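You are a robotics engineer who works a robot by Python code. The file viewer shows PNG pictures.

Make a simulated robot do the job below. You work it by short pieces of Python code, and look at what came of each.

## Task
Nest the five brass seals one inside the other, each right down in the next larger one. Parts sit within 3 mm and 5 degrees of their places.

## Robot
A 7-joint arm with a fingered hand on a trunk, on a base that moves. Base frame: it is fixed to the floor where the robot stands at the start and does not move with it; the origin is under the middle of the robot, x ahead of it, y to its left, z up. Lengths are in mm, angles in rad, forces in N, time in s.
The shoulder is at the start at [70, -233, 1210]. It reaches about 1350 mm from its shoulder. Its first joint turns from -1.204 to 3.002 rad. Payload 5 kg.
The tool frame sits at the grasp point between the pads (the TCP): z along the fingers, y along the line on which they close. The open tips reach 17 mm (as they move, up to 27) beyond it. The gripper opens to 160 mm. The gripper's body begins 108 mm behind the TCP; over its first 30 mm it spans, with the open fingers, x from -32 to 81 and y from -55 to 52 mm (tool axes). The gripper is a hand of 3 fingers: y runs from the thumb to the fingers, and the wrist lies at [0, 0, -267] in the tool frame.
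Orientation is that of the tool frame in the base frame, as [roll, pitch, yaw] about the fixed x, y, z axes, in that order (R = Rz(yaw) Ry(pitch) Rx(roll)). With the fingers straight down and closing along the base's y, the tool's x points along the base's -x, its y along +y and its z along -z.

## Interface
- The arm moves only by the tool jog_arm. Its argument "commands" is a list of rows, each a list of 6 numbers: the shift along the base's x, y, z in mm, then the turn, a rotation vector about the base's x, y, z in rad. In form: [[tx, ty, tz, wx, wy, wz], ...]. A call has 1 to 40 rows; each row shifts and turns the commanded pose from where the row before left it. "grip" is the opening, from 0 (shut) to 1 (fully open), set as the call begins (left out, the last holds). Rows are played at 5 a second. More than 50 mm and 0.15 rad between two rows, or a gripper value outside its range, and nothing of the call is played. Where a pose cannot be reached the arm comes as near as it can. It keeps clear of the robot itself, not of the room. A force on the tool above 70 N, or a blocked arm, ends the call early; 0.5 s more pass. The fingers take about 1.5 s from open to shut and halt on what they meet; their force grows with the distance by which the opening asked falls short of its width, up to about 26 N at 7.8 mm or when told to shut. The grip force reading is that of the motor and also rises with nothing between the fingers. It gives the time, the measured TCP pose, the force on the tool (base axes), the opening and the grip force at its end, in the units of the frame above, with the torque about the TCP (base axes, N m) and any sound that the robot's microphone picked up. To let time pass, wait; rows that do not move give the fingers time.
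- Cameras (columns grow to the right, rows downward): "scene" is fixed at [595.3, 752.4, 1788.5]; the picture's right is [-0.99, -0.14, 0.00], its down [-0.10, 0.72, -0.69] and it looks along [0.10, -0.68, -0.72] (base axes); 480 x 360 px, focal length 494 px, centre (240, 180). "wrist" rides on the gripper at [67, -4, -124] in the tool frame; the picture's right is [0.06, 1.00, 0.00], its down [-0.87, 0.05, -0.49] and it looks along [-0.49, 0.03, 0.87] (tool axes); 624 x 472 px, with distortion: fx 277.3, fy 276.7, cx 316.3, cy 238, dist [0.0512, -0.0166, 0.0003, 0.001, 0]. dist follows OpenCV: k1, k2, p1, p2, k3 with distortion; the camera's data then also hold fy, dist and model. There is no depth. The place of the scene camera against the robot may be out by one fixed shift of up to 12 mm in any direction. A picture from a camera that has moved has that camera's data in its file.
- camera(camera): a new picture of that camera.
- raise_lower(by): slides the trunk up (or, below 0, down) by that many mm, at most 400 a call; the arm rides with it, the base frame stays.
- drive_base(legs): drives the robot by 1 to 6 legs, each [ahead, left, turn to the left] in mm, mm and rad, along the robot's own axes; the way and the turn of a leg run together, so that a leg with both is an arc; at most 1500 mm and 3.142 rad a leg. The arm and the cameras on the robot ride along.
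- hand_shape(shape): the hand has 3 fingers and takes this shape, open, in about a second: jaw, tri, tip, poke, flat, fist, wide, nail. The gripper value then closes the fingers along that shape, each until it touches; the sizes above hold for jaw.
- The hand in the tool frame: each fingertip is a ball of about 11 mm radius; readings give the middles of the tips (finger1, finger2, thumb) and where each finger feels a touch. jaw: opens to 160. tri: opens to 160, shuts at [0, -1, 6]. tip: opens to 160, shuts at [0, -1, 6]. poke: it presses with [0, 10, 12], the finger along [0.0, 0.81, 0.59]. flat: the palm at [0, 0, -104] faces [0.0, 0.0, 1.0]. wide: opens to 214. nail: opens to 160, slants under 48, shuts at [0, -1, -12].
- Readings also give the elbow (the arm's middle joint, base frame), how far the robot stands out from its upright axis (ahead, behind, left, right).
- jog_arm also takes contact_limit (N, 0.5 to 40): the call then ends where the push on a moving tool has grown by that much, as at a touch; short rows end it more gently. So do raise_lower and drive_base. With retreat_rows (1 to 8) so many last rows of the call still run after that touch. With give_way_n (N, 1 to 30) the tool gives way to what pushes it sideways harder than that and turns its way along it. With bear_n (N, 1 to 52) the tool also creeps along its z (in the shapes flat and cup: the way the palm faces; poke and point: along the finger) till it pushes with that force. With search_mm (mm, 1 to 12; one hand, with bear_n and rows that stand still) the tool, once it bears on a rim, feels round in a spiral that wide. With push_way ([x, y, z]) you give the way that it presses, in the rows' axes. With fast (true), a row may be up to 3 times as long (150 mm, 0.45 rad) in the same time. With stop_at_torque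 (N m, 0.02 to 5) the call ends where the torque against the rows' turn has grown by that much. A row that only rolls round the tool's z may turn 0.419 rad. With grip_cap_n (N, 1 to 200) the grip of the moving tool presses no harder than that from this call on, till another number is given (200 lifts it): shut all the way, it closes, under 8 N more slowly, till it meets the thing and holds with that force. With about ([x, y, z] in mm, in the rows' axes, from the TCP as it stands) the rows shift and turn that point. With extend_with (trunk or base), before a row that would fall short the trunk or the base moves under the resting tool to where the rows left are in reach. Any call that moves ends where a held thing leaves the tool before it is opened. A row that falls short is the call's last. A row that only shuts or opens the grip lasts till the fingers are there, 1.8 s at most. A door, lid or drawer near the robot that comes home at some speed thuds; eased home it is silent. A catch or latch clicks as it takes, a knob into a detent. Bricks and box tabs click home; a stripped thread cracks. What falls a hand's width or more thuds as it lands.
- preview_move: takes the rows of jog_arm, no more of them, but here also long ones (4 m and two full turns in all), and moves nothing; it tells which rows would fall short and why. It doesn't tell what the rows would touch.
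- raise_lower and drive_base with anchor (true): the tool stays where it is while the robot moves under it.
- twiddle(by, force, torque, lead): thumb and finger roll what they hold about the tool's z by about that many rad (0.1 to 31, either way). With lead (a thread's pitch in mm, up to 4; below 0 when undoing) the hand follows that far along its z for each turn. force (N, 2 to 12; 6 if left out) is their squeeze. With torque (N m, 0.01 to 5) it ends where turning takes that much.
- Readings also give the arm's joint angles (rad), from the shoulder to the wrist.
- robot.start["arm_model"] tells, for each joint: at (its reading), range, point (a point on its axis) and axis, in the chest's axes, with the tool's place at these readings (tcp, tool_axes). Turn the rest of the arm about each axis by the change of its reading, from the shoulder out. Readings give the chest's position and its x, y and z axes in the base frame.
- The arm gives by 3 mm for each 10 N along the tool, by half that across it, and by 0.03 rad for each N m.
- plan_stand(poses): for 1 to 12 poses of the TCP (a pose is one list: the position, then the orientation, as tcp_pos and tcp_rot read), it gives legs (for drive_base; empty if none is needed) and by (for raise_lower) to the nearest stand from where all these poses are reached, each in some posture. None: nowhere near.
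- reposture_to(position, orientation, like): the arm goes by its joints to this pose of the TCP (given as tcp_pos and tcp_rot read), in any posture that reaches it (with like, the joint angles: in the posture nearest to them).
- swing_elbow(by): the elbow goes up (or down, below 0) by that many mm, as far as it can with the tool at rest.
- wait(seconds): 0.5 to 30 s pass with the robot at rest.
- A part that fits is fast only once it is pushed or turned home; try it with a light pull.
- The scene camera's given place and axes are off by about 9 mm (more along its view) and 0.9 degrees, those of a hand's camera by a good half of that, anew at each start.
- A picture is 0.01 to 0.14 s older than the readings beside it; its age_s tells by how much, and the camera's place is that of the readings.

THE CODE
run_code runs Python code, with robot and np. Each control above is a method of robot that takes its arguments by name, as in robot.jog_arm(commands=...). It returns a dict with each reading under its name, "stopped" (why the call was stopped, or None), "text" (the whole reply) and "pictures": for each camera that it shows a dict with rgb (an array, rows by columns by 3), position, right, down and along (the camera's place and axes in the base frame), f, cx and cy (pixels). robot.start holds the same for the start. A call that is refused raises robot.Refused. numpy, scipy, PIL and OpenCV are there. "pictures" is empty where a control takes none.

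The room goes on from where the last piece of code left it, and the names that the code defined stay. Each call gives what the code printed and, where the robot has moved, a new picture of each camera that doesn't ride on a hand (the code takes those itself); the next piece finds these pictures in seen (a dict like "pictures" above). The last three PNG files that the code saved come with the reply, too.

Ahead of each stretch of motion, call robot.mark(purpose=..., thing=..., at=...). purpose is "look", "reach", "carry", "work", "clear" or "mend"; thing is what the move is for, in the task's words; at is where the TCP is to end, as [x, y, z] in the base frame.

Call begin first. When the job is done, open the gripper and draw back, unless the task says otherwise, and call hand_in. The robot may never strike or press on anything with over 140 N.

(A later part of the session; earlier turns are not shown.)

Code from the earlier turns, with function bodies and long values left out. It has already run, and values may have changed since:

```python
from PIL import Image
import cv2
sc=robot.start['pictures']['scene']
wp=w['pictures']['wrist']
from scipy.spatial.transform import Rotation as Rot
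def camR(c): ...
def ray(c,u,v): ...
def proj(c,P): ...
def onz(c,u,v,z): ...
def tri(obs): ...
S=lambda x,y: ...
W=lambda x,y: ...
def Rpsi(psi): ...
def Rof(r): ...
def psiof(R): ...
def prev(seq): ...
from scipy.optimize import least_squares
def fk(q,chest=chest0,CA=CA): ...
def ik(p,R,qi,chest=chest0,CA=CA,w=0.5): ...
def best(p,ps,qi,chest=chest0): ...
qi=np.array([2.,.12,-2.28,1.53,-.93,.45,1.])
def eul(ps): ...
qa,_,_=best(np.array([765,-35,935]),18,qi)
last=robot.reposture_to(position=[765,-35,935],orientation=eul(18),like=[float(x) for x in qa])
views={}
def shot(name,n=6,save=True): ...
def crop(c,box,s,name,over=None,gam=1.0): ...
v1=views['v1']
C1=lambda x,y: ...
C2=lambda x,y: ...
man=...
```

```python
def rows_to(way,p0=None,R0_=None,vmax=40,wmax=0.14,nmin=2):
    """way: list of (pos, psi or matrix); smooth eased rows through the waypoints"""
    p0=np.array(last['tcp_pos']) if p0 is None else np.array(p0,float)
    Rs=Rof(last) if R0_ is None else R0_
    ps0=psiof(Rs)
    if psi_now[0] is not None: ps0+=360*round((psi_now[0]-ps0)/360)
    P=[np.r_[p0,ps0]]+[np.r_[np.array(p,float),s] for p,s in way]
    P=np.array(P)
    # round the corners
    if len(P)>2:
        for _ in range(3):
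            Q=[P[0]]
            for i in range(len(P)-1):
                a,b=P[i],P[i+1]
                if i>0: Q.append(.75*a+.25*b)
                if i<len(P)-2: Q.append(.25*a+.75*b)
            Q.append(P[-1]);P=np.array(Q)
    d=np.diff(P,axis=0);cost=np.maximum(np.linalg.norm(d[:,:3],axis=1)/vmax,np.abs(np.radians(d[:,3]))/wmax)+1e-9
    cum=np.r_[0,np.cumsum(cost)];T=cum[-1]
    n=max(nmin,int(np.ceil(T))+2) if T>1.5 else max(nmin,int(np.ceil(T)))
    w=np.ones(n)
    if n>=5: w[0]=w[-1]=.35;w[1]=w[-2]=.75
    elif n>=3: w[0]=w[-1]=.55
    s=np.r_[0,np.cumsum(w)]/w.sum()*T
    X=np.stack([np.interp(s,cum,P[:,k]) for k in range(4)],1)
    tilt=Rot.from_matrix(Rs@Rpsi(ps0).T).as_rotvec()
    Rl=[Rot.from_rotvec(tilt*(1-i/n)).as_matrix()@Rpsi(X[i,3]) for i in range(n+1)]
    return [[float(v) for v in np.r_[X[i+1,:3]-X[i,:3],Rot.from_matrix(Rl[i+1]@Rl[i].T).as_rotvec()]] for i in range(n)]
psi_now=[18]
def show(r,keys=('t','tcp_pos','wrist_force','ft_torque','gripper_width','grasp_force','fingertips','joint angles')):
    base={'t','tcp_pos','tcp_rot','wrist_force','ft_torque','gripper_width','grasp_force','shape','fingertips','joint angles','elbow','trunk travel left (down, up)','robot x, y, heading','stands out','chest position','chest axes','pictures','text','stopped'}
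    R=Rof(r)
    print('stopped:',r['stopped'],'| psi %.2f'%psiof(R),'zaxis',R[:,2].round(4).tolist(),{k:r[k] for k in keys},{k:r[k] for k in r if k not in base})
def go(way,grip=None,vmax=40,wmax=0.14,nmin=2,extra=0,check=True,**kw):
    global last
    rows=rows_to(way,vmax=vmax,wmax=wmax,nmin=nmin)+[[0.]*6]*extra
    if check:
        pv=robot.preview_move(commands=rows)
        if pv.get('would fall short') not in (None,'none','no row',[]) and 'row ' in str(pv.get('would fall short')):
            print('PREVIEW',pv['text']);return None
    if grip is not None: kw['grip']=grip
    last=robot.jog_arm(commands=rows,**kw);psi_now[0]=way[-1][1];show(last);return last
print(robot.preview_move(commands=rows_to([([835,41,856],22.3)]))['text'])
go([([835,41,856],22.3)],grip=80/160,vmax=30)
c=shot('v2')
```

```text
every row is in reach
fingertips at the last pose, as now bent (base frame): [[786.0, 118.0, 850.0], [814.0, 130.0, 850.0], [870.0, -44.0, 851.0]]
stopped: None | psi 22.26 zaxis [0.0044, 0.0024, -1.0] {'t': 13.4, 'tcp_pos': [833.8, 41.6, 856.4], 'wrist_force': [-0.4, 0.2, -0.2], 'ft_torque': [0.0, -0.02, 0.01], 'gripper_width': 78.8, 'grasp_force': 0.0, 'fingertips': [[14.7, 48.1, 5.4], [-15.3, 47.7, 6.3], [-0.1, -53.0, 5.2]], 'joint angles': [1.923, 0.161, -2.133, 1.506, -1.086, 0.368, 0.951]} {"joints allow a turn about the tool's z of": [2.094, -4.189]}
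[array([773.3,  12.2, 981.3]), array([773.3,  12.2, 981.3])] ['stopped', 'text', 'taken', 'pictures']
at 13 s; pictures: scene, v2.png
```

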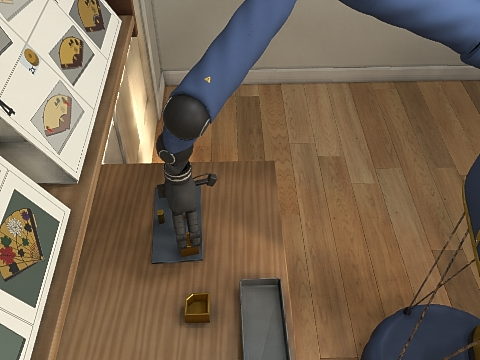

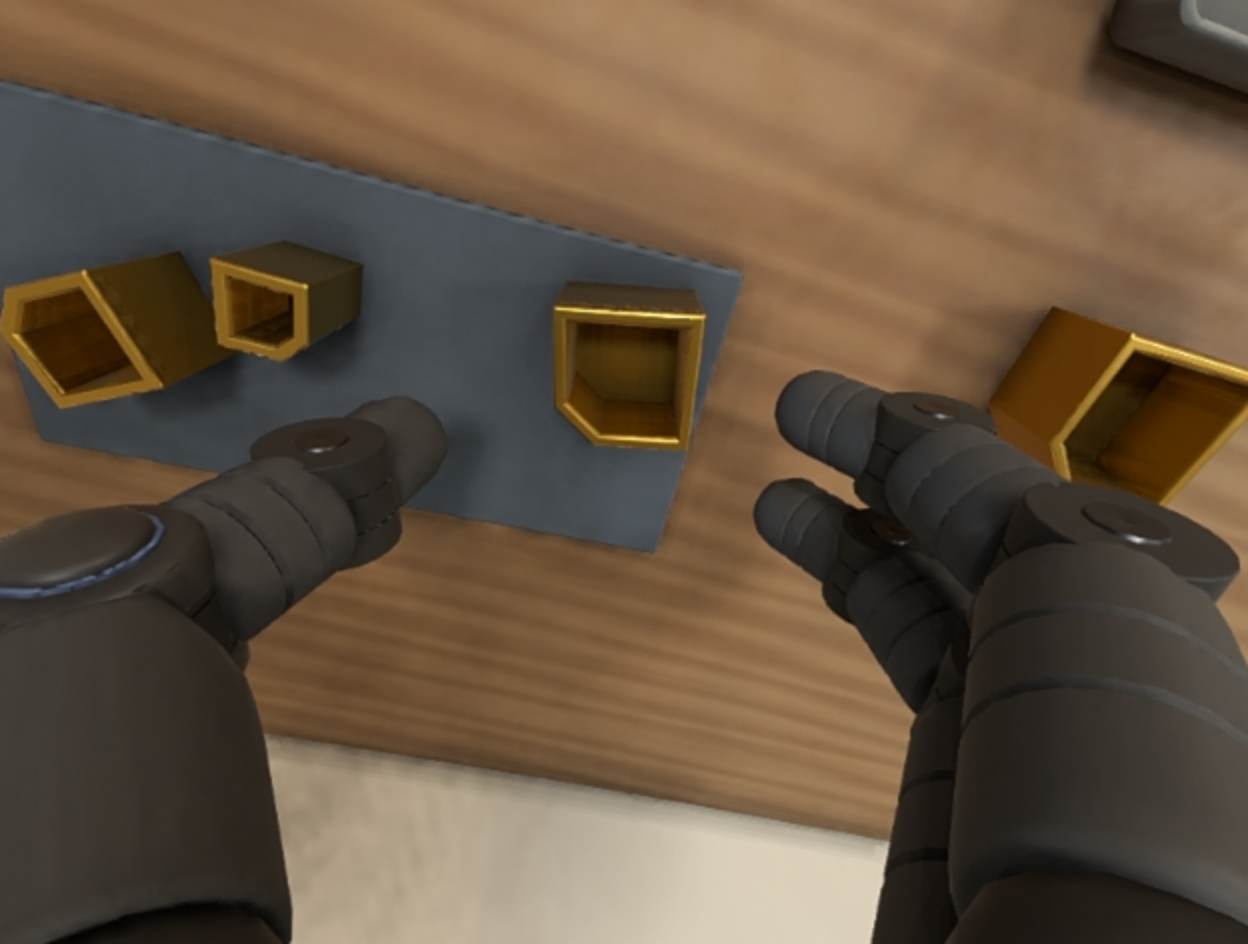

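```python
v2=views['v2']
crop(v2,(265,130,380,235),10,'c1.png',gam=.7)
crop(v2,(0,115,195,215),7,'c2.png',gam=.7)
crop(v2,(485,140,624,265),9,'c3.png',gam=.7)
for c in (v1,v2):
    print(c['R'].T@(c['position']-c['tcp']),(camR(c)@c['R']).round(4).tolist())
```

```text
[  66.84   -3.42 -123.44] [[0.0626, 0.9981, 0.0011], [-0.8677, 0.0551, -0.4939], [-0.493, 0.03, 0.8695]]
[  66.5    -4.21 -125.24] [[0.0635, 0.998, -0.0006], [-0.8684, 0.0549, -0.4928], [-0.4918, 0.0319, 0.8701]]
at 13 s; pictures: c1.png, c2.png, c3.png
```

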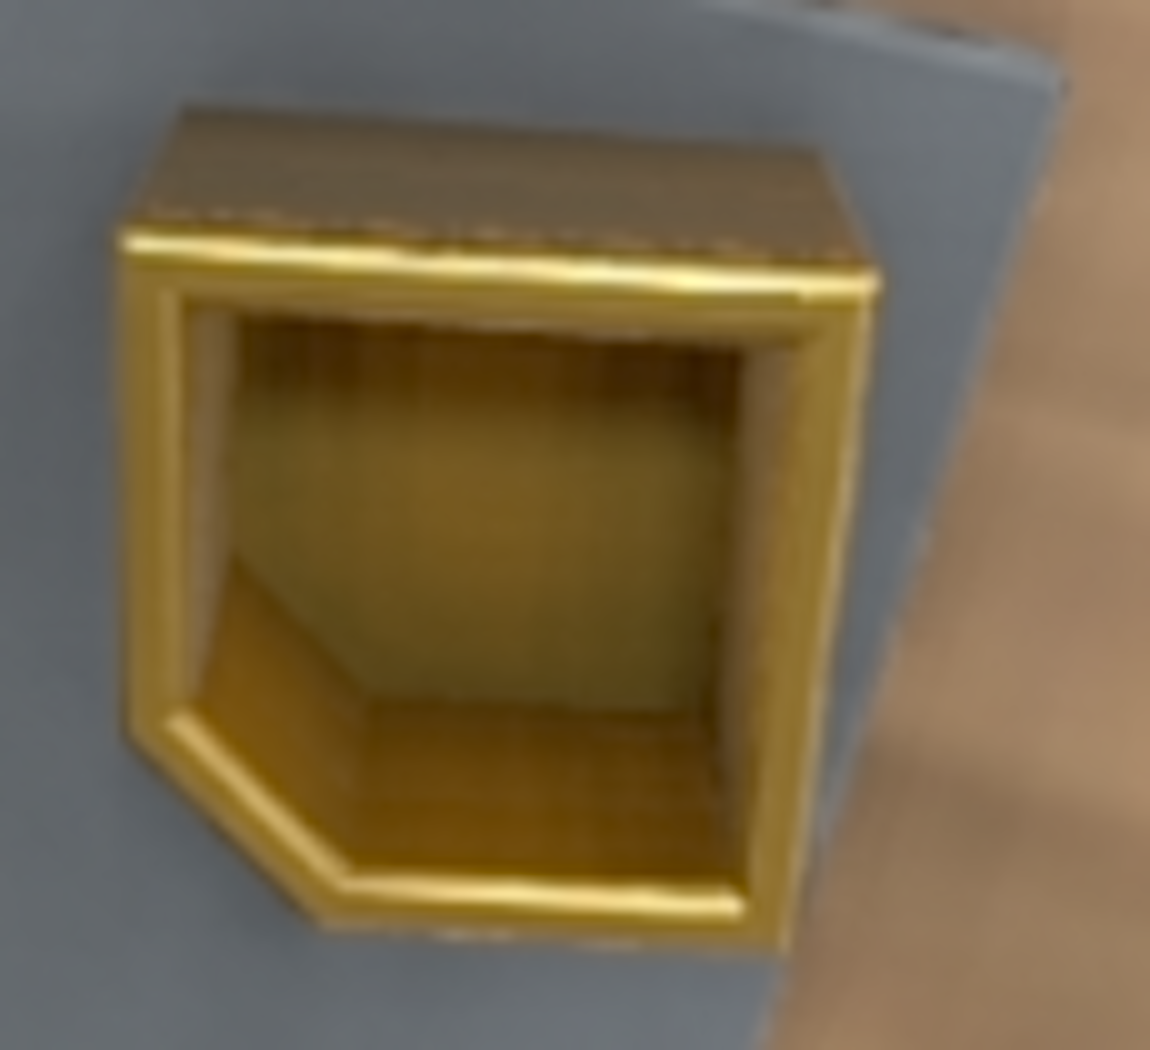

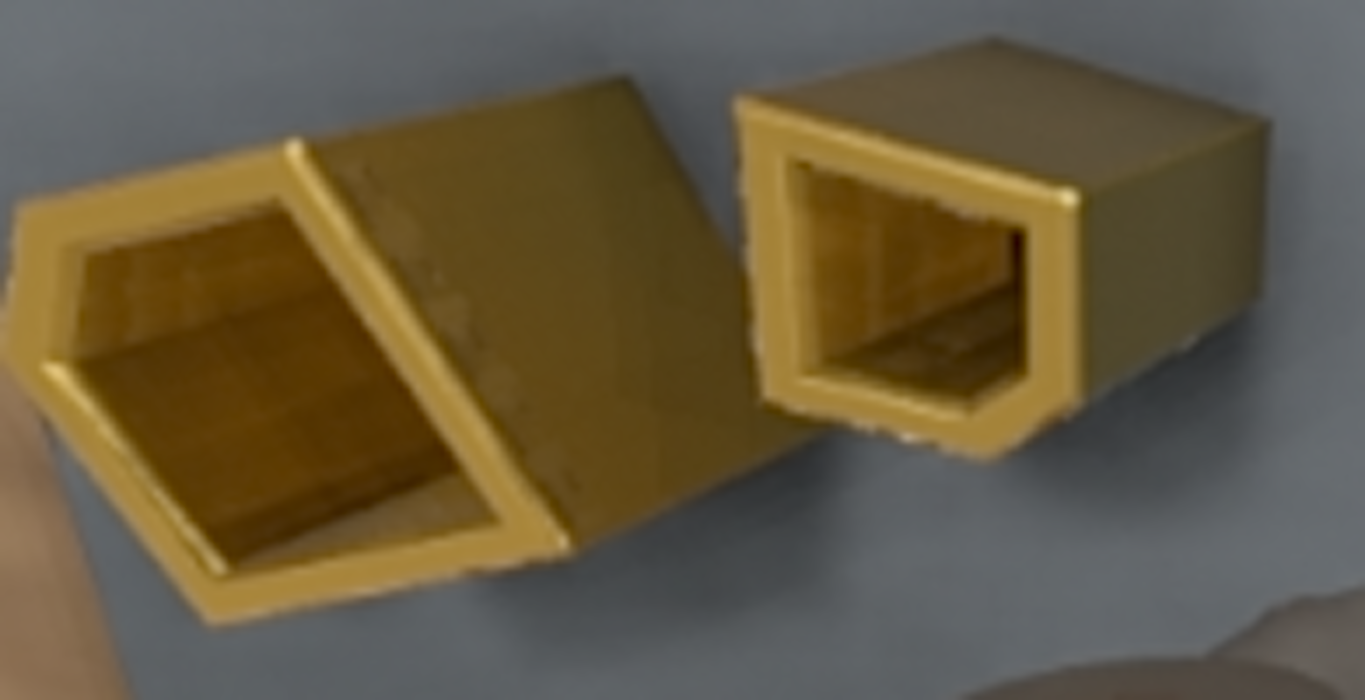

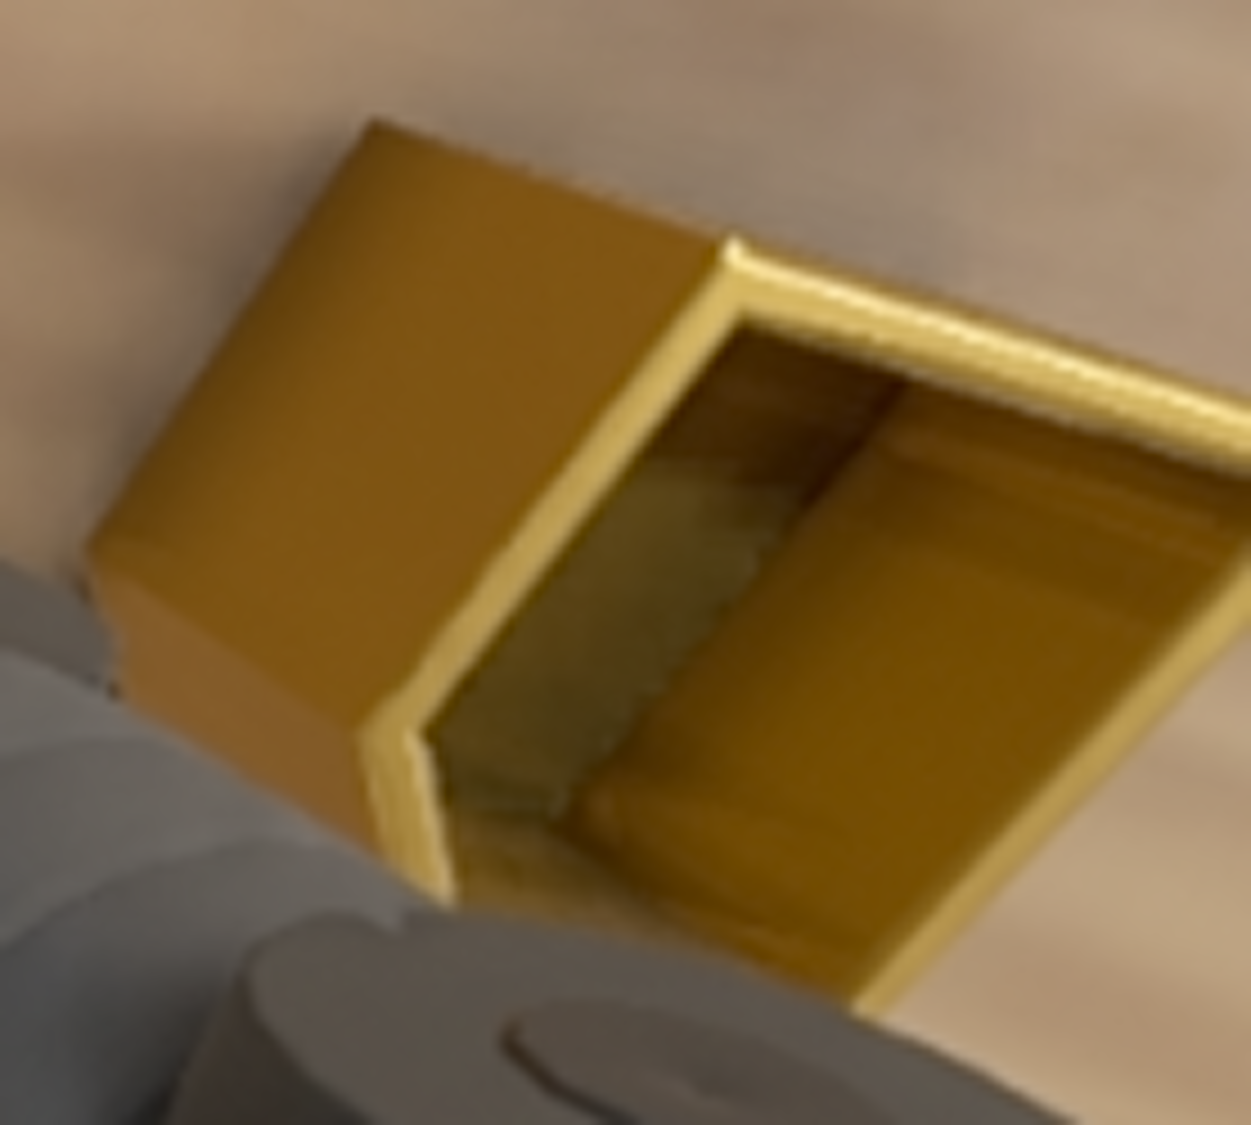

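```python
from scipy.ndimage import map_coordinates, gaussian_filter
def poly(h,c): return np.array([[h,h],[-h,h],[-h,-h],[h-c,-h],[h,-h+c]])
def sealpts(s,z,shrink=0):
    x,y,th,h,c=s[:5];t=np.radians(th);M=np.array([[np.cos(t),-np.sin(t)],[np.sin(t),np.cos(t)]])
    p=poly(h-shrink,c-shrink*(2-np.sqrt(2)))@M.T+[x,y];return np.c_[p,np.full(5,z)]
def fixcam(c,m,dv=np.zeros(6)):
    """m: mount error, shift in camera axes (mm) and turn in camera axes (deg)"""
    d=dict(c);Rc=camR(c);U,_,Vt=np.linalg.svd(Rc);Rc=U@Vt
    d['position']=np.array(c['position'])+Rc.T@m[:3]+dv[:3]
    Rn=Rot.from_rotvec(np.radians(m[3:]+dv[3:])).as_matrix().T@Rc
    d['right'],d['down'],d['along']=Rn;return d
def CC(x0,y0,s): return lambda x,y:(x0+x/s-.5,y0+y/s-.5)
a=CC(265,130,10);b=CC(0,115,7);e=CC(485,140,9)
obs=[] # view, seal, corner, top?, uv
def add(v,k,top,d):
    for i,uv in d.items(): obs.append((v,k,i,top,np.array(uv)))
add('v1','B',1,dict(enumerate(man['B'])));add('v1','C',1,{2:man['C'][0],1:man['C'][1],0:man['C'][2]} and dict(enumerate(man['C'])));add('v1','D',1,dict(enumerate(man['D'])))
obs=[]
add('v1','B',1,dict(enumerate(man['B'])))
add('v1','C',1,dict(enumerate(man['C'])))
add('v1','D',1,{0:man['D'][0] ,1:man['D'][1],2:man['D'][2],3:man['D'][3],4:man['D'][4]})
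add('v1','E',1,{0:man['E'][1],1:man['E'][0],4:man['E'][2],3:man['E'][3],2:man['E'][4]} and {})
# order is counter-clockwise seen from above; corner 1 lies opposite the cut
obs=[o for o in obs if o[1] in 'BC']
add('v1','D',1,{0:man['D'][0],1:man['D'][1],2:man['D'][2],3:man['D'][3],4:man['D'][4]})
add('v1','E',1,{0:man['E'][0],1:man['E'][1],2:man['E'][2],3:man['E'][3],4:man['E'][4]})
add('v1','B',0,{1:C2(643,240),2:C2(162,243)});add('v1','C',0,{1:C1(655,415),2:C1(508,130),3:C1(292,188)});add('v1','D',0,{0:C1(1108,118),1:C1(858,68)});add('v1','E',0,{2:C1(995,680),3:C1(1092,675),4:C1(1138,712)})
add('v2','B',1,{0:a(790,953),1:a(882,268),2:a(117,224),3:a(125,735),4:a(325,928)});add('v2','B',0,{1:a(820,148),2:a(184,106)})
add('v2','C',1,{0:b(210,628),1:b(578,550),2:b(302,137),3:b(18,205)});add('v2','C',0,{2:b(628,73)})
add('v2','D',1,{0:b(1083,190),1:b(735,95),2:b(762,408),3:b(990,463),4:b(1083,405)});add('v2','D',0,{0:b(1272,120),1:b(993,36),4:b(1262,296)})
add('v2','A',1,{2:e(728,235),3:e(358,730)});add('v2','A',0,{2:e(374,118),3:e(85,550)})
seal={'A':[775,215,9,28.5,16,797,757],'B':[837,42,22,23.5,13,799,761],'C':[903,-121,-53,19,11,799,761],'D':[867,-69,100,14,8,799,761],'E':[933,-38,200,9,5,799,761]}
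keys='ABCDE'
def unpack(x):
    m=x[:6];S_={k:x[6+7*i:13+7*i] for i,k in enumerate(keys)};dv={v:x[41+6*j:47+6*j] for j,v in enumerate(('v1','v2'))};return m,S_,dv
def res(x):
    m,S_,dv=unpack(x);cams={v:fixcam(views[v],m,dv[v]) for v in dv};r=[]
    for v,k,i,top,uv in obs:
        s=S_[k];r+=list((proj(cams[v],sealpts(s,s[5] if top else s[6])[i])[0]-uv)/.4)
    r+=list(m[:3]/3)+list(m[3:]/.35)
    for v in dv: r+=list(dv[v][:3]/.4)+list(dv[v][3:]/.08)
    r+=[(S_[k][6]-S_['B'][6])/.05 for k in 'CDE']+[(S_['B'][6]-S_['A'][6]-3)/1.5,(S_['A'][3]-2*S_['B'][3]+S_['C'][3])/.2,(S_['A'][4]/S_['A'][3]-S_['B'][4]/S_['B'][3])/.02]
    return np.array(r)
x0=np.r_[np.zeros(6),np.concatenate([seal[k] for k in keys]),np.zeros(12)]
sol=least_squares(res,x0,loss='soft_l1');m,S_,dv=unpack(sol.x);sd=np.sqrt(np.diag(np.linalg.inv(sol.jac.T@sol.jac)))
print(m,sd[:6],np.sqrt(np.mean(sol.fun**2)))
for i,k in enumerate(keys): print(k,S_[k],sd[6+7*i:13+7*i])
print(dv)
```

```text
[ 0.69 -0.23 -0.2   0.17  0.28  0.16] [3.08 2.97 3.   0.17 0.21 0.31] 4.82434682951929
A [771.29 204.39   9.81  27.69  16.38 807.15 770.83] [3.19 3.96 0.62 0.4  0.62 3.66 3.86]
B [828.46  38.29  22.22  22.79  13.25 812.   774.18] [3.2  3.19 0.42 0.21 0.27 3.47 3.56]
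C [ 889.9  -115.63  -52.61   17.85   10.53  811.52  774.18] [3.49 3.49 0.43 0.15 0.29 3.41 3.56]
D [856.59 -66.91  99.73  12.96   7.69 812.   774.18] [3.33 3.32 0.48 0.12 0.22 3.4  3.56]
E [912.18 -39.2  228.41  -5.53 -10.88 812.29 774.18] [3.55 3.46 3.3  0.53 1.02 3.53 3.56]
{'v1': array([ 0.13,  0.11,  0.23, -0.04,  0.02, -0.06]), 'v2': array([-0.13, -0.11, -0.23,  0.05, -0.01,  0.07])}
at 13 s; pictures: none, as the robot has not moved
```

```python
obs=[o for o in obs if o[1]!='E']
add('v1','E',1,{0:man['E'][2],1:man['E'][1],2:man['E'][0],3:man['E'][4],4:man['E'][3]});add('v1','E',0,{0:C1(995,680),4:C1(1092,675),3:C1(1138,712)})
sol=least_squares(res,x0,loss='soft_l1');m,S_,dv=unpack(sol.x);sd=np.sqrt(np.diag(np.linalg.inv(sol.jac.T@sol.jac)))
print(m,sd[:6],np.sqrt(np.mean(sol.fun**2)))
for i,k in enumerate(keys): print(k,S_[k],sd[6+7*i:13+7*i])
print(dv)
w0=dict(wp);w0['img']=wp['rgb'].astype(np.float32);w0['tcp']=np.array(robot.start['tcp_pos']);w0['R']=Rof(robot.start);w0['tips']=np.array(robot.start['fingertips']);views['v0']=w0
def ballcirc(c,P,r=11):
    o=np.array(c['position']);d=P-o;L=np.linalg.norm(d);d/=L;u=np.cross(d,[0,0,1.]);u/=np.linalg.norm(u);v=np.cross(d,u)
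    t=np.linspace(0,2*np.pi,40);rr=r*np.sqrt(1-(r/L)**2)
    return proj(c,P-d*r*r/L+rr*(np.outer(np.cos(t),u)+np.outer(np.sin(t),v)))
cc=fixcam(v2,m)
ov=[(ballcirc(cc,v2['tcp']+v2['R']@t),(0,255,0),True) for t in v2['tips']]
crop(v2,(150,170,460,300),4,'c1.png',over=ov,gam=.7)
cc=fixcam(w0,m)
ov=[(proj(cc,sealpts(S_[k],S_[k][z])),(0,255,0),True) for k in keys for z in (5,6)]
crop(w0,(385,240,624,340),6,'c2.png',over=ov,gam=.7)
```

```text
[ 0.69 -0.18 -0.17  0.18  0.3   0.19] [3.08 2.97 3.   0.17 0.21 0.32] 0.634151929969367
A [771.34 204.65   9.78  27.71  16.39 807.09 770.76] [3.2  3.95 0.63 0.4  0.62 3.65 3.85]
B [828.48  38.39  22.2   22.8   13.26 811.95 774.11] [3.19 3.19 0.42 0.21 0.27 3.46 3.55]
C [ 889.83 -115.55  -52.63   17.85   10.53  811.46  774.11] [3.49 3.49 0.44 0.15 0.29 3.41 3.55]
D [856.55 -66.83  99.7   12.96   7.69 811.96 774.11] [3.33 3.33 0.48 0.12 0.22 3.39 3.55]
E [917.87 -37.7  201.38   8.07   4.62 811.47 774.11] [3.53 3.41 1.41 0.19 0.37 3.47 3.55]
{'v1': array([ 0.13,  0.1 ,  0.23, -0.03,  0.02, -0.06]), 'v2': array([-0.13, -0.1 , -0.23,  0.05, -0.01,  0.08])}
at 13 s; pictures: c1.png, c2.png
```

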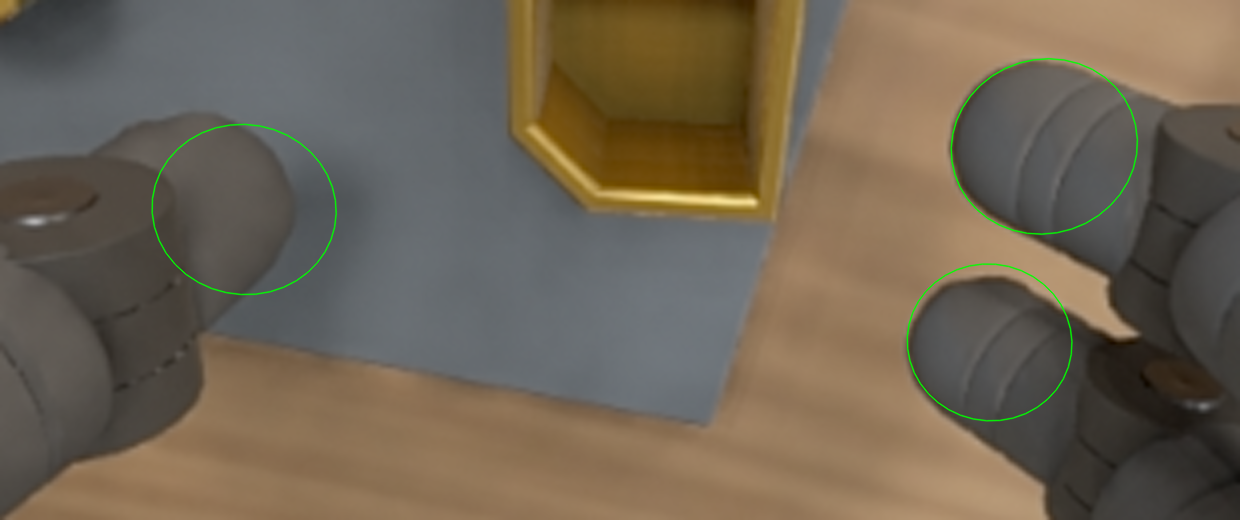

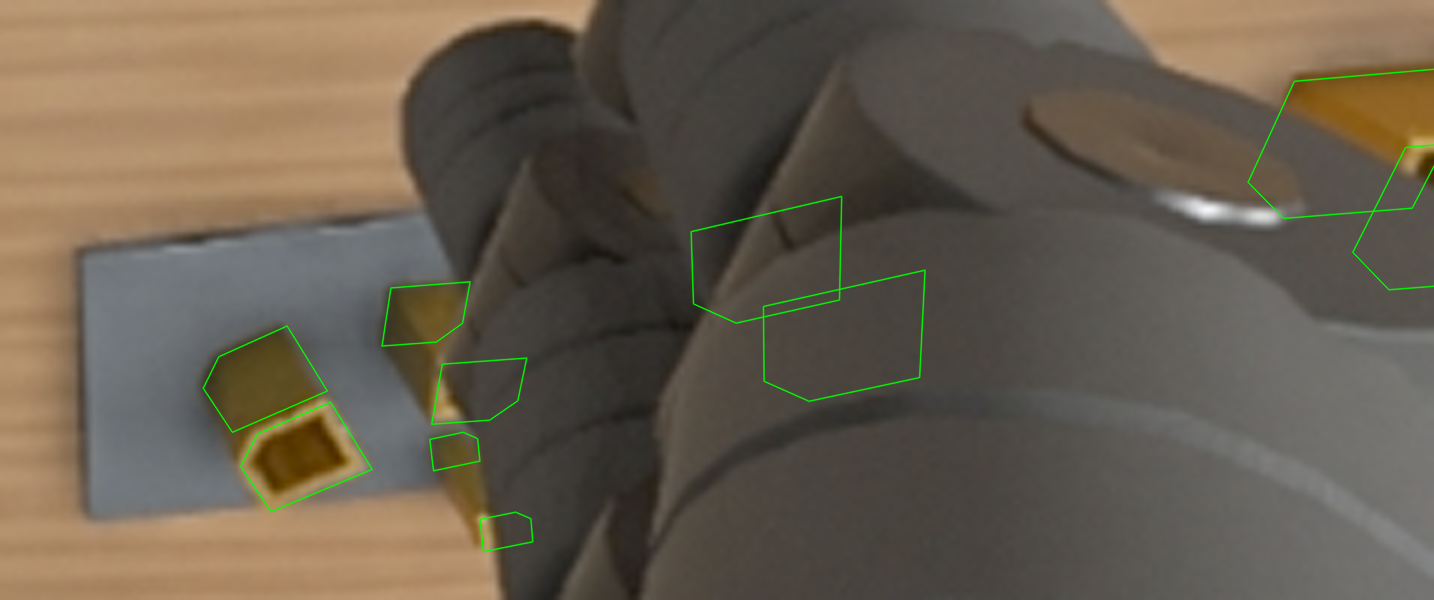

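```python
def edge_at(img,p,n,rad=2.5,sig=0.5,sign=None,wch=None):
    t=np.arange(-rad-1.5,rad+1.51,.1);P=p[None]+t[:,None]*n[None]
    tt=np.array([-n[1],n[0]])
    prof=np.mean([np.stack([map_coordinates(img[:,:,k],[P[:,1]+o*tt[1],P[:,0]+o*tt[0]],order=1,mode='nearest') for k in range(3)],1) for o in (-.7,0,.7)],0)
    from scipy.ndimage import gaussian_filter1d
    g=gaussian_filter1d(prof,sig/.1,axis=0,order=1)*10
    mag=np.linalg.norm(g,axis=1) if wch is None else g@np.array(wch)
    ok=np.abs(t)<=rad;i=np.argmax(np.where(ok,mag,-1e9))
    if abs(t[i])>rad-.15: return None,0
    return p+t[i]*n,mag[i]
tipobs=[]
def tip_edges(v,j,cen,rpx,a0,a1):
    img=views[v]['img'];out=[]
    for it in range(3):
        out=[]
        for a_ in np.radians(np.linspace(a0,a1,14)):
            n=np.array([np.cos(a_),np.sin(a_)]);q,mg=edge_at(img,np.array(cen)+rpx*n,n,rad=4 if it==0 else 3)
            if q is not None: out.append(q)
        out=np.array(out)
        s=least_squares(lambda x:np.r_[np.linalg.norm(out-x[:2],axis=1)-x[2],.1*(x[2]-rpx)],[*cen,rpx],loss='soft_l1');cen=s.x[:2];rpx=s.x[2]
    tipobs.append((v,j,out));return out
o=[tip_edges('v2',0,(411,206),23,110,270),tip_edges('v2',1,(397,258),20,130,280),tip_edges('v2',2,(198,222),24,-90,50)]
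crop(v2,(150,170,460,300),4,'c1.png',over=[(p,(0,255,0),False) for p in o],gam=.7)
o=[tip_edges('v1',0,(496,214),25,150,290),tip_edges('v1',1,(474,263),21,140,290),tip_edges('v1',2,(124,218),26,-100,40)]
crop(v1,(80,170,540,300),3,'c2.png',over=[(p,(0,255,0),False) for p in o],gam=.7)
def toolcam(c,m):
    d=dict(c);d['position']=CT.copy();d['right'],d['down'],d['along']=RT;return fixcam(d,m)
CT=np.mean([c['R'].T@(c['position']-c['tcp']) for c in views.values()],0);RT=np.mean([camR(c)@c['R'] for c in views.values()],0);print(CT,RT.round(4).tolist())
def tipres(m,dt,rr):
    tc=toolcam(v2,m);r=[]
    for n_,(v,j,pts) in enumerate(tipobs):
        P=views[v]['tips'][j]+dt[n_]-tc['position']
        for uv in pts: r.append((np.linalg.norm(np.cross(ray(tc,*uv),P))-rr[j==2])/.3)
    return r
def f(x):
    return np.r_[tipres(x[:6],x[8:].reshape(-1,3),{False:x[6],True:x[7]}),x[:3]/5,(x[3:6]-m[3:])/.2,(x[6]-11)/.5,(x[7]-12)/.7,x[8:]/.6]
s=least_squares(f,np.r_[m,11,12,np.zeros(3*len(tipobs))],loss='soft_l1');print(s.x[:8],s.x[8:].reshape(-1,3),np.sqrt(np.diag(np.linalg.inv(s.jac.T@s.jac)))[:8],np.sqrt(np.mean(s.fun**2)))
mt=s.x[:6]
```

```text
[  67.18   -3.92 -124.4 ] [[0.0629, 0.998, 0.0008], [-0.8685, 0.0551, -0.4925], [-0.4916, 0.0303, 0.8703]]
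[ 2.69  0.24  5.05  0.19  0.26 -0.1  10.27 12.  ] [[ 0.39 -0.42  0.22]
 [-0.02  0.06  0.02]
 [ 0.18 -2.65 -0.07]
 [-0.31  0.56 -0.35]
 [-0.37 -0.08 -0.24]
 [ 0.15  0.88  0.38]] [0.82 0.57 1.18 0.2  0.2  0.21 0.15 0.23] 0.6617261010891775
at 13 s; pictures: c1.png, c2.png
```

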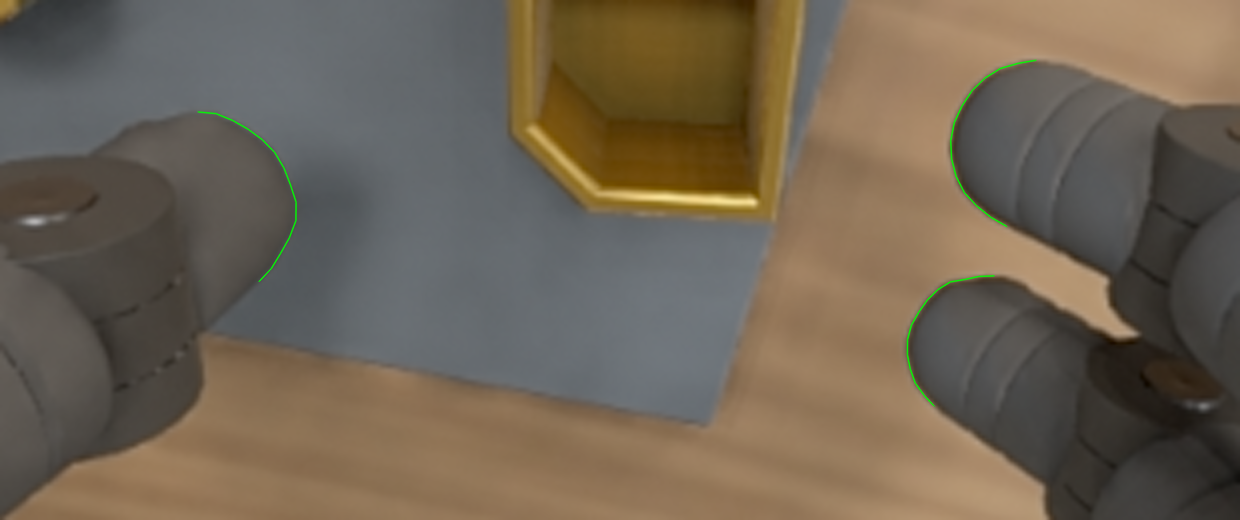

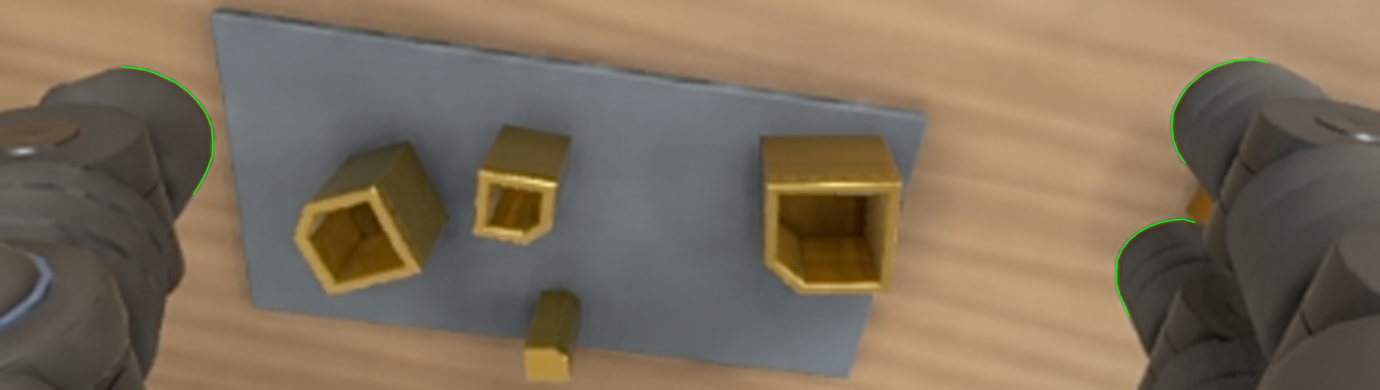

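```python
def res2(x):
    r=res(x[:53]);return np.r_[r,(x[:3]-mt[:3])/np.array([.9,.7,1.3])]
sol=least_squares(res2,np.r_[sol.x[:53]],loss='soft_l1');m,S_,dv=unpack(sol.x)
print(m)
for k in keys: print(k,S_[k])
for v,c in views.items():
    Rc=camR(c);Rt=Rc.T@RT;print(v,c['tcp'],c['position']-Rt@CT, psiof(Rt),psiof(c['R']))
```

```text
[2.57 0.21 4.5  0.18 0.34 0.14]
A [772.72 207.51   9.83  27.71  16.39 803.25 766.93]
B [830.01  41.3   22.25  22.8   13.26 808.12 770.28]
C [ 891.48 -112.53  -52.57   17.84   10.52  807.63  770.28]
D [858.17 -63.87  99.76  12.96   7.69 808.13 770.28]
E [919.44 -34.69 201.43   8.06   4.62 807.64 770.28]
v1 [765.3 -34.6 934.8] [765.68 -33.99 933.95] 17.84344030330736 17.852943977977027
v2 [833.8  41.6 856.4] [834.47  41.82 857.27] 22.299966595611142 22.264719000484366
v0 [ 563.3 -376.3 1099.7] [ 562.05 -376.7  1099.69] 0.0053743668903146816 0.033956549408429314
at 13 s; pictures: none, as the robot has not moved
```

```python
robot.mark(purpose='reach',thing='second largest brass seal',at=[830,42,808])
go([([829.7,42,808],22.25)],grip=62/160,vmax=20)
c=shot('v3')
cc=fixcam(c,m)
ov=[(proj(cc,sealpts(S_[k],S_[k][z])),(0,255,0),True) for k in keys for z in (5,6)]
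crop(c,(170,130,470,320),4,'c1.png',over=ov,gam=.7)
Rt=camR(c).T@RT;print(c['position']-Rt@CT)
```

```text
stopped: None | psi 22.38 zaxis [-0.002, -0.0058, -1.0] {'t': 14.8, 'tcp_pos': [829.6, 39.7, 807.6], 'wrist_force': [-0.4, 0.2, 0.1], 'ft_torque': [0.0, -0.02, -0.01], 'gripper_width': 60.9, 'grasp_force': 0.0, 'fingertips': [[14.5, 42.3, 7.0], [-14.1, 41.9, 7.2], [0.6, -43.0, 4.8]], 'joint angles': [1.869, 0.147, -2.159, 1.497, -1.056, 0.325, 0.958]} {"joints allow a turn about the tool's z of": [2.094, -4.189]}
[array([768.5,  12.5, 932.5]), array([768.5,  12.5, 932.5])] ['stopped', 'text', 'taken', 'pictures']
[828.97  41.01 807.87]
at 15 s; pictures: scene, v3.png, c1.png
```

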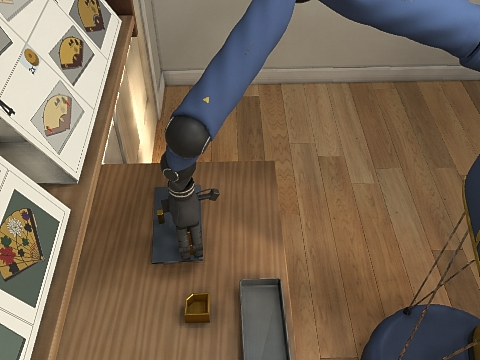

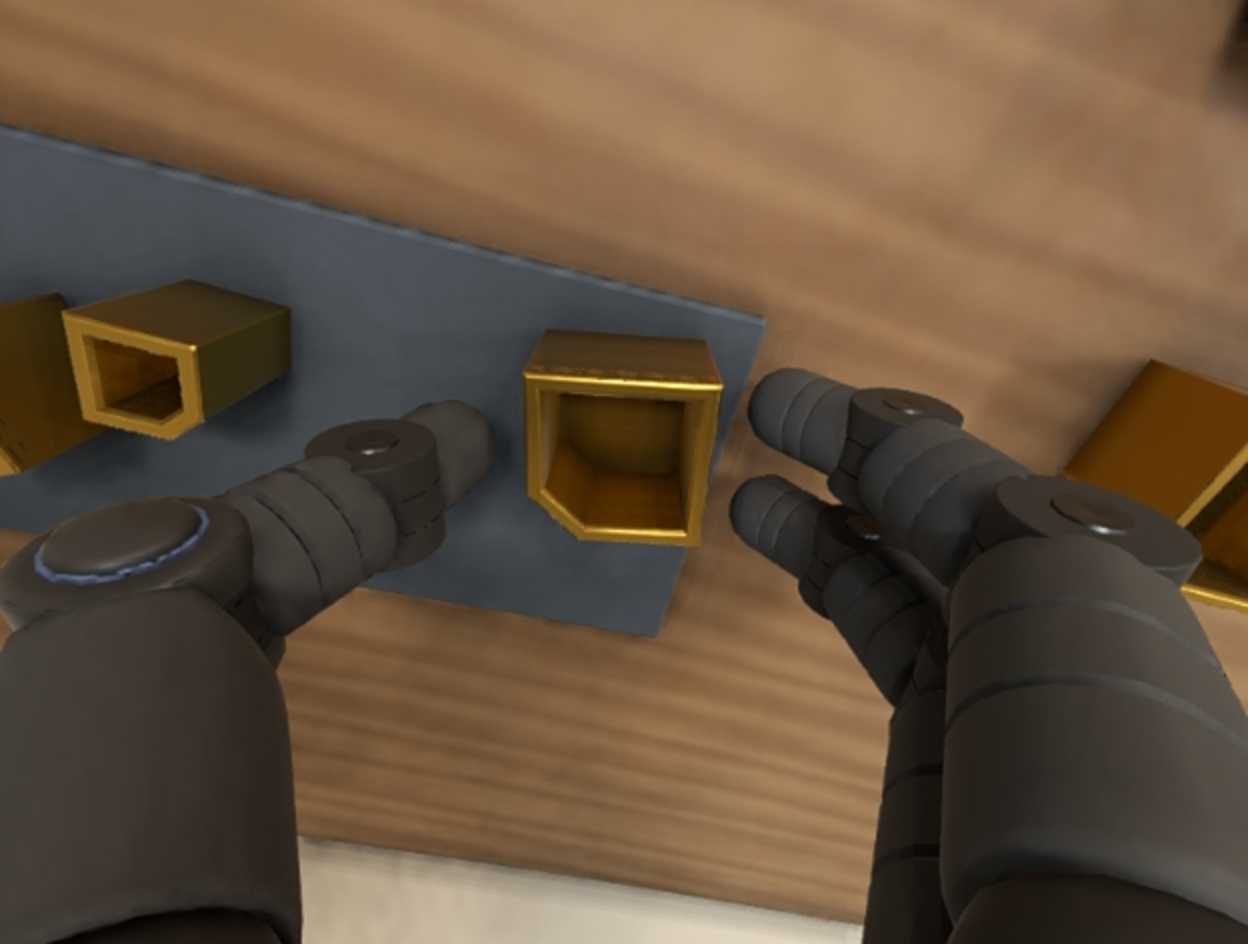

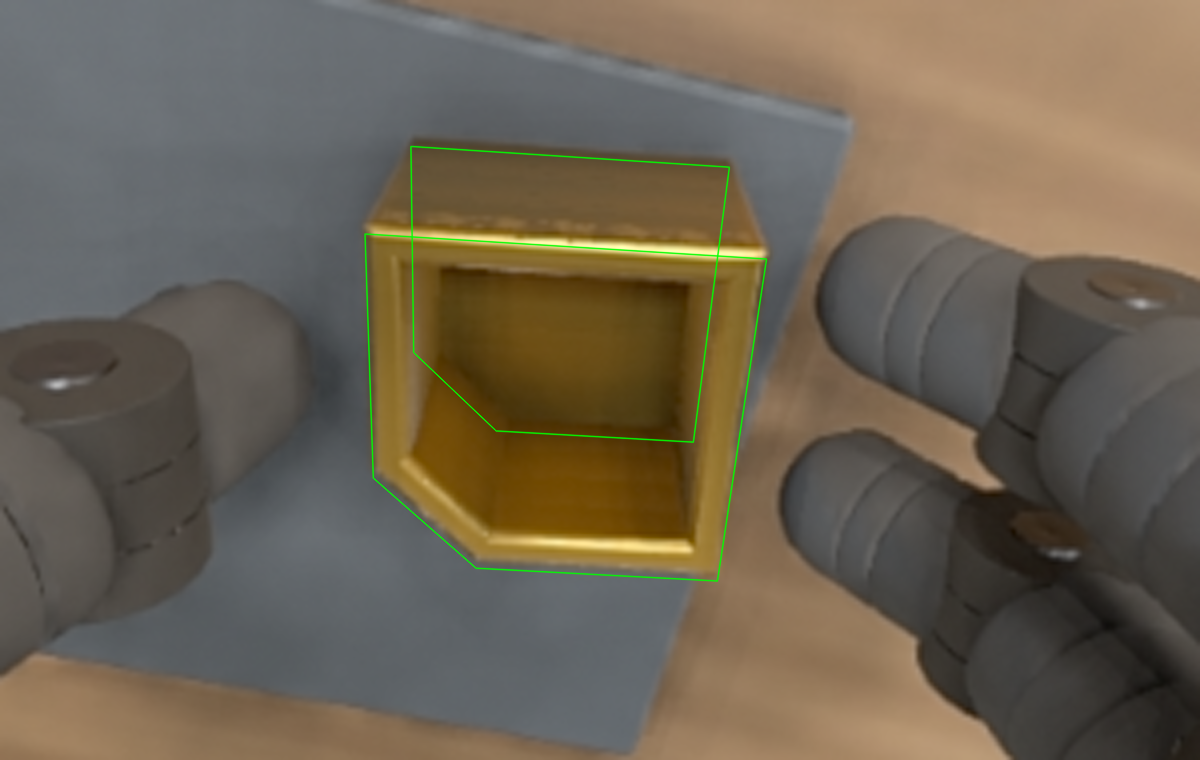

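```python
BV=0.9
def model_edges(P_top,P_bot,P_up,o):
    """returns list of (kind,i,A,B,outward 3D hint)"""
    E=[];cen=P_top.mean(0);up=P_top[0]-P_bot[0];up=up/np.linalg.norm(up);front=[]
    for i in range(5):
        j=(i+1)%5;n=np.cross(P_top[j]-P_top[i],up);n/=np.linalg.norm(n);mid=(P_top[i]+P_top[j])/2;w=o-mid
        fr=n@w>0;front.append(fr)
        if fr:
            E.append(('n',i));
            if n@w/np.linalg.norm(w)>.05: E.append(('b',i))
        else: E.append(('u',i) if (n+up)@w<0 else ('t',i))
    for i in range(5):
        if front[i]!=front[i-1]: E.append(('v',i))
    return E
def seg(kind,i,T,B,U):
    j=(i+1)%5
    return {'n':(T[i],T[j]),'t':(T[i],T[j]),'u':(U[i],U[j]),'b':(B[i],B[j]),'v':(T[i],B[i])}[kind]
def geom(s): return sealpts(s,s[5]),sealpts(s,s[6]),sealpts(s,s[5]+BV,BV)
def find_edges(c,cam,G,rad=2.5,kinds='ntubv',occl=(),vfrac=1.0):
    T,B,U=G;img=c['img'];out=[];o=np.array(cam['position'])
    cT=proj(cam,T.mean(0))[0];cB=proj(cam,B.mean(0))[0]
    for kind,i in model_edges(T,B,U,o):
        if kind not in kinds: continue
        A_,B_=seg(kind,i,T,B,U)
        if kind=='v': B_=A_+(B_-A_)*vfrac
        pa,pb=proj(cam,[A_,B_]);L=np.linalg.norm(pb-pa)
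        if L<5: continue
        d=(pb-pa)/L;n=np.array([d[1],-d[0]]);ref=cB if kind=='b' else cT
        if kind=='v': ref=(cT+cB)/2
        if n@((pa+pb)/2-ref)<0:n=-n
        for t in np.linspace(2/L,1-2/L,max(2,int(L/2.5))):
            p=proj(cam,A_+(B_-A_)*t)[0]
            if not(5<p[0]<618 and 5<p[1]<466): continue
            if any(cv2.pointPolygonTest(h_,(float(p[0]),float(p[1])),True)>-3 for h_ in occl): continue
            q,mg=edge_at(img,p,n,rad=rad,sig=.6)
            if q is None or mg<6: continue
            ci=img[int(round(q[1]-2*n[1])),int(round(q[0]-2*n[0]))]
            if ci[0]-ci[2]<.35*ci[0]: continue
            out.append((kind,i,q,ray(dict(c,right=[1,0,0],down=[0,1,0],along=[0,0,1]),*q)))
    return out
def edge_res(cam,G,E):
    if not E: return np.zeros(0)
    T,B,U=G;o=np.array(cam['position']);Rc=camR(cam);r=[];cache={}
    for kind,i,q,d in E:
        if (kind,i) not in cache:
            A_,B_=seg(kind,i,T,B,U);n=Rc@np.cross(A_-o,B_-o);cache[kind,i]=n/np.linalg.norm(n[:2])
        r.append(277*(cache[kind,i]@d)/d[2]/(.5 if kind=='n' else .3))
    return np.array(r)
def hull(cam,G): return cv2.convexHull(proj(cam,np.vstack(G[:2])).astype(np.float32))
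use={'v0':'C','v1':'BCDE','v2':'ABCD','v3':'ABD'}
DV={v:np.zeros(6) for v in use};DV.update(dv)
SS={k:np.array(S_[k]) for k in keys}
def bundle(use,it=3,rads=(3.5,2,1.5),extra=None):
    global m,SS,DV,EE
    vs=list(use);ks=[k for k in SS]
    for n_ in range(it):
        EE={}
        for v in vs:
            DV.setdefault(v,np.zeros(6));cam=fixcam(views[v],m,DV[v])
            for k in use[v]:
                o=np.array(cam['position'])
                occ=[hull(cam,geom(SS[j])) for j in use[v] if j!=k and np.linalg.norm(SS[j][:2]-o[:2])<np.linalg.norm(SS[k][:2]-o[:2])]
                EE[v,k]=find_edges(views[v],cam,geom(SS[k]),rad=rads[min(n_,len(rads)-1)],occl=occ)
        def un(x): return x[:6],{k:x[6+7*i:13+7*i] for i,k in enumerate(ks)},{v:x[6+7*len(ks)+6*j:12+7*len(ks)+6*j] for j,v in enumerate(vs)}
        def f(x):
            m_,S,D=un(x);r=[]
            cams={v:fixcam(views[v],m_,D[v]) for v in vs};Gs={k:geom(S[k]) for k in ks}
            for (v,k),E in EE.items():
                e_=edge_res(cams[v],Gs[k],E);r.append(np.sign(e_)*np.sqrt(np.log1p(e_**2))*.6)
            r+=[(m_[:3]-mt[:3])/np.array([1,1,1.5]),m_[3:]/.35]
            for v in vs: r+=[D[v][:3]/.5,D[v][3:]/.1]
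            r.append([(S[k][6]-S['B'][6])/.05 for k in 'CDE']+[(S['B'][6]-S['A'][6]-3)/1.5,(S['A'][3]-2*S['B'][3]+S['C'][3])/.1,(S['A'][4]/S['A'][3]-S['B'][4]/S['B'][3])/.02])
            return np.concatenate(r)
        s=least_squares(f,np.r_[m,np.concatenate([SS[k] for k in ks]),np.concatenate([DV[v] for v in vs])],max_nfev=15)
        m,SS,D=un(s.x);DV.update(D)
    sd=np.sqrt(np.diag(np.linalg.pinv(s.jac.T@s.jac)))
    print('m',m,sd[:6],'rms',np.sqrt(np.mean(s.fun**2)))
    for i,k in enumerate(ks): print(k,SS[k],sd[6+7*i:13+7*i])
    for v in vs: print(v,DV[v],{k:len(EE[v,k]) for k in use[v]})
import time;t0=time.time()
DV['v3']=np.array([0,0,1.,0,0,0]);bundle(use);print(time.time()-t0)
def overlay(v,ks,box,s,name):
    cam=fixcam(views[v],m,DV.get(v,np.zeros(6)));ov=[]
    for k in ks:
        G=geom(SS[k]);ov+=[(proj(cam,np.array(seg(kd,i,*G))),(0,255,0),False) for kd,i in model_edges(*G,np.array(cam['position']))]
        ov+=[(np.array([e[2]-.15,e[2]+.15]),(255,0,0),False) for e in EE.get((v,k),[])]
    crop(views[v],box,s,name,over=ov,gam=.7)
overlay('v3','BD',(20,130,400,290),4,'c1.png');overlay('v2','ABCD',(0,110,624,270),2,'c2.png')
```

```text
m [ 2.64  0.13  4.89  0.04  0.37 -0.05] [0.99 0.99 1.49 0.09 0.11 0.17] rms 0.3689952122635822
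A [772.99 208.97   9.42  27.56  16.94 801.68 763.2 ] [1.29 1.67 0.27 0.18 0.3  1.74 1.89]
B [830.37  41.56  22.39  22.68  13.64 807.68 768.53] [1.25 1.16 0.22 0.11 0.15 1.63 1.72]
C [ 892.93 -112.62  -52.47   17.8    10.53  806.68  768.52] [1.44 1.39 0.27 0.08 0.36 1.64 1.72]
D [859.09 -63.96  99.91  12.77   7.28 807.12 768.53] [1.34 1.25 0.27 0.06 0.13 1.63 1.72]
E [920.7  -34.44 199.75   7.99   4.32 807.09 768.53] [1.56 1.33 2.22 0.2  1.36 1.81 1.72]
v0 [-0.    0.08  0.05 -0.01  0.04 -0.  ] {'C': 22}
v1 [-0.17 -0.15  0.24  0.03  0.01 -0.06] {'B': 80, 'C': 78, 'D': 56, 'E': 37}
v2 [-0.39  0.04 -0.7   0.06 -0.06  0.02] {'A': 118, 'B': 138, 'C': 123, 'D': 121}
v3 [ 0.56  0.02  0.41 -0.08  0.04  0.05] {'A': 59, 'B': 182, 'D': 164}
39.30929732322693
at 15 s; pictures: c1.png, c2.png
```

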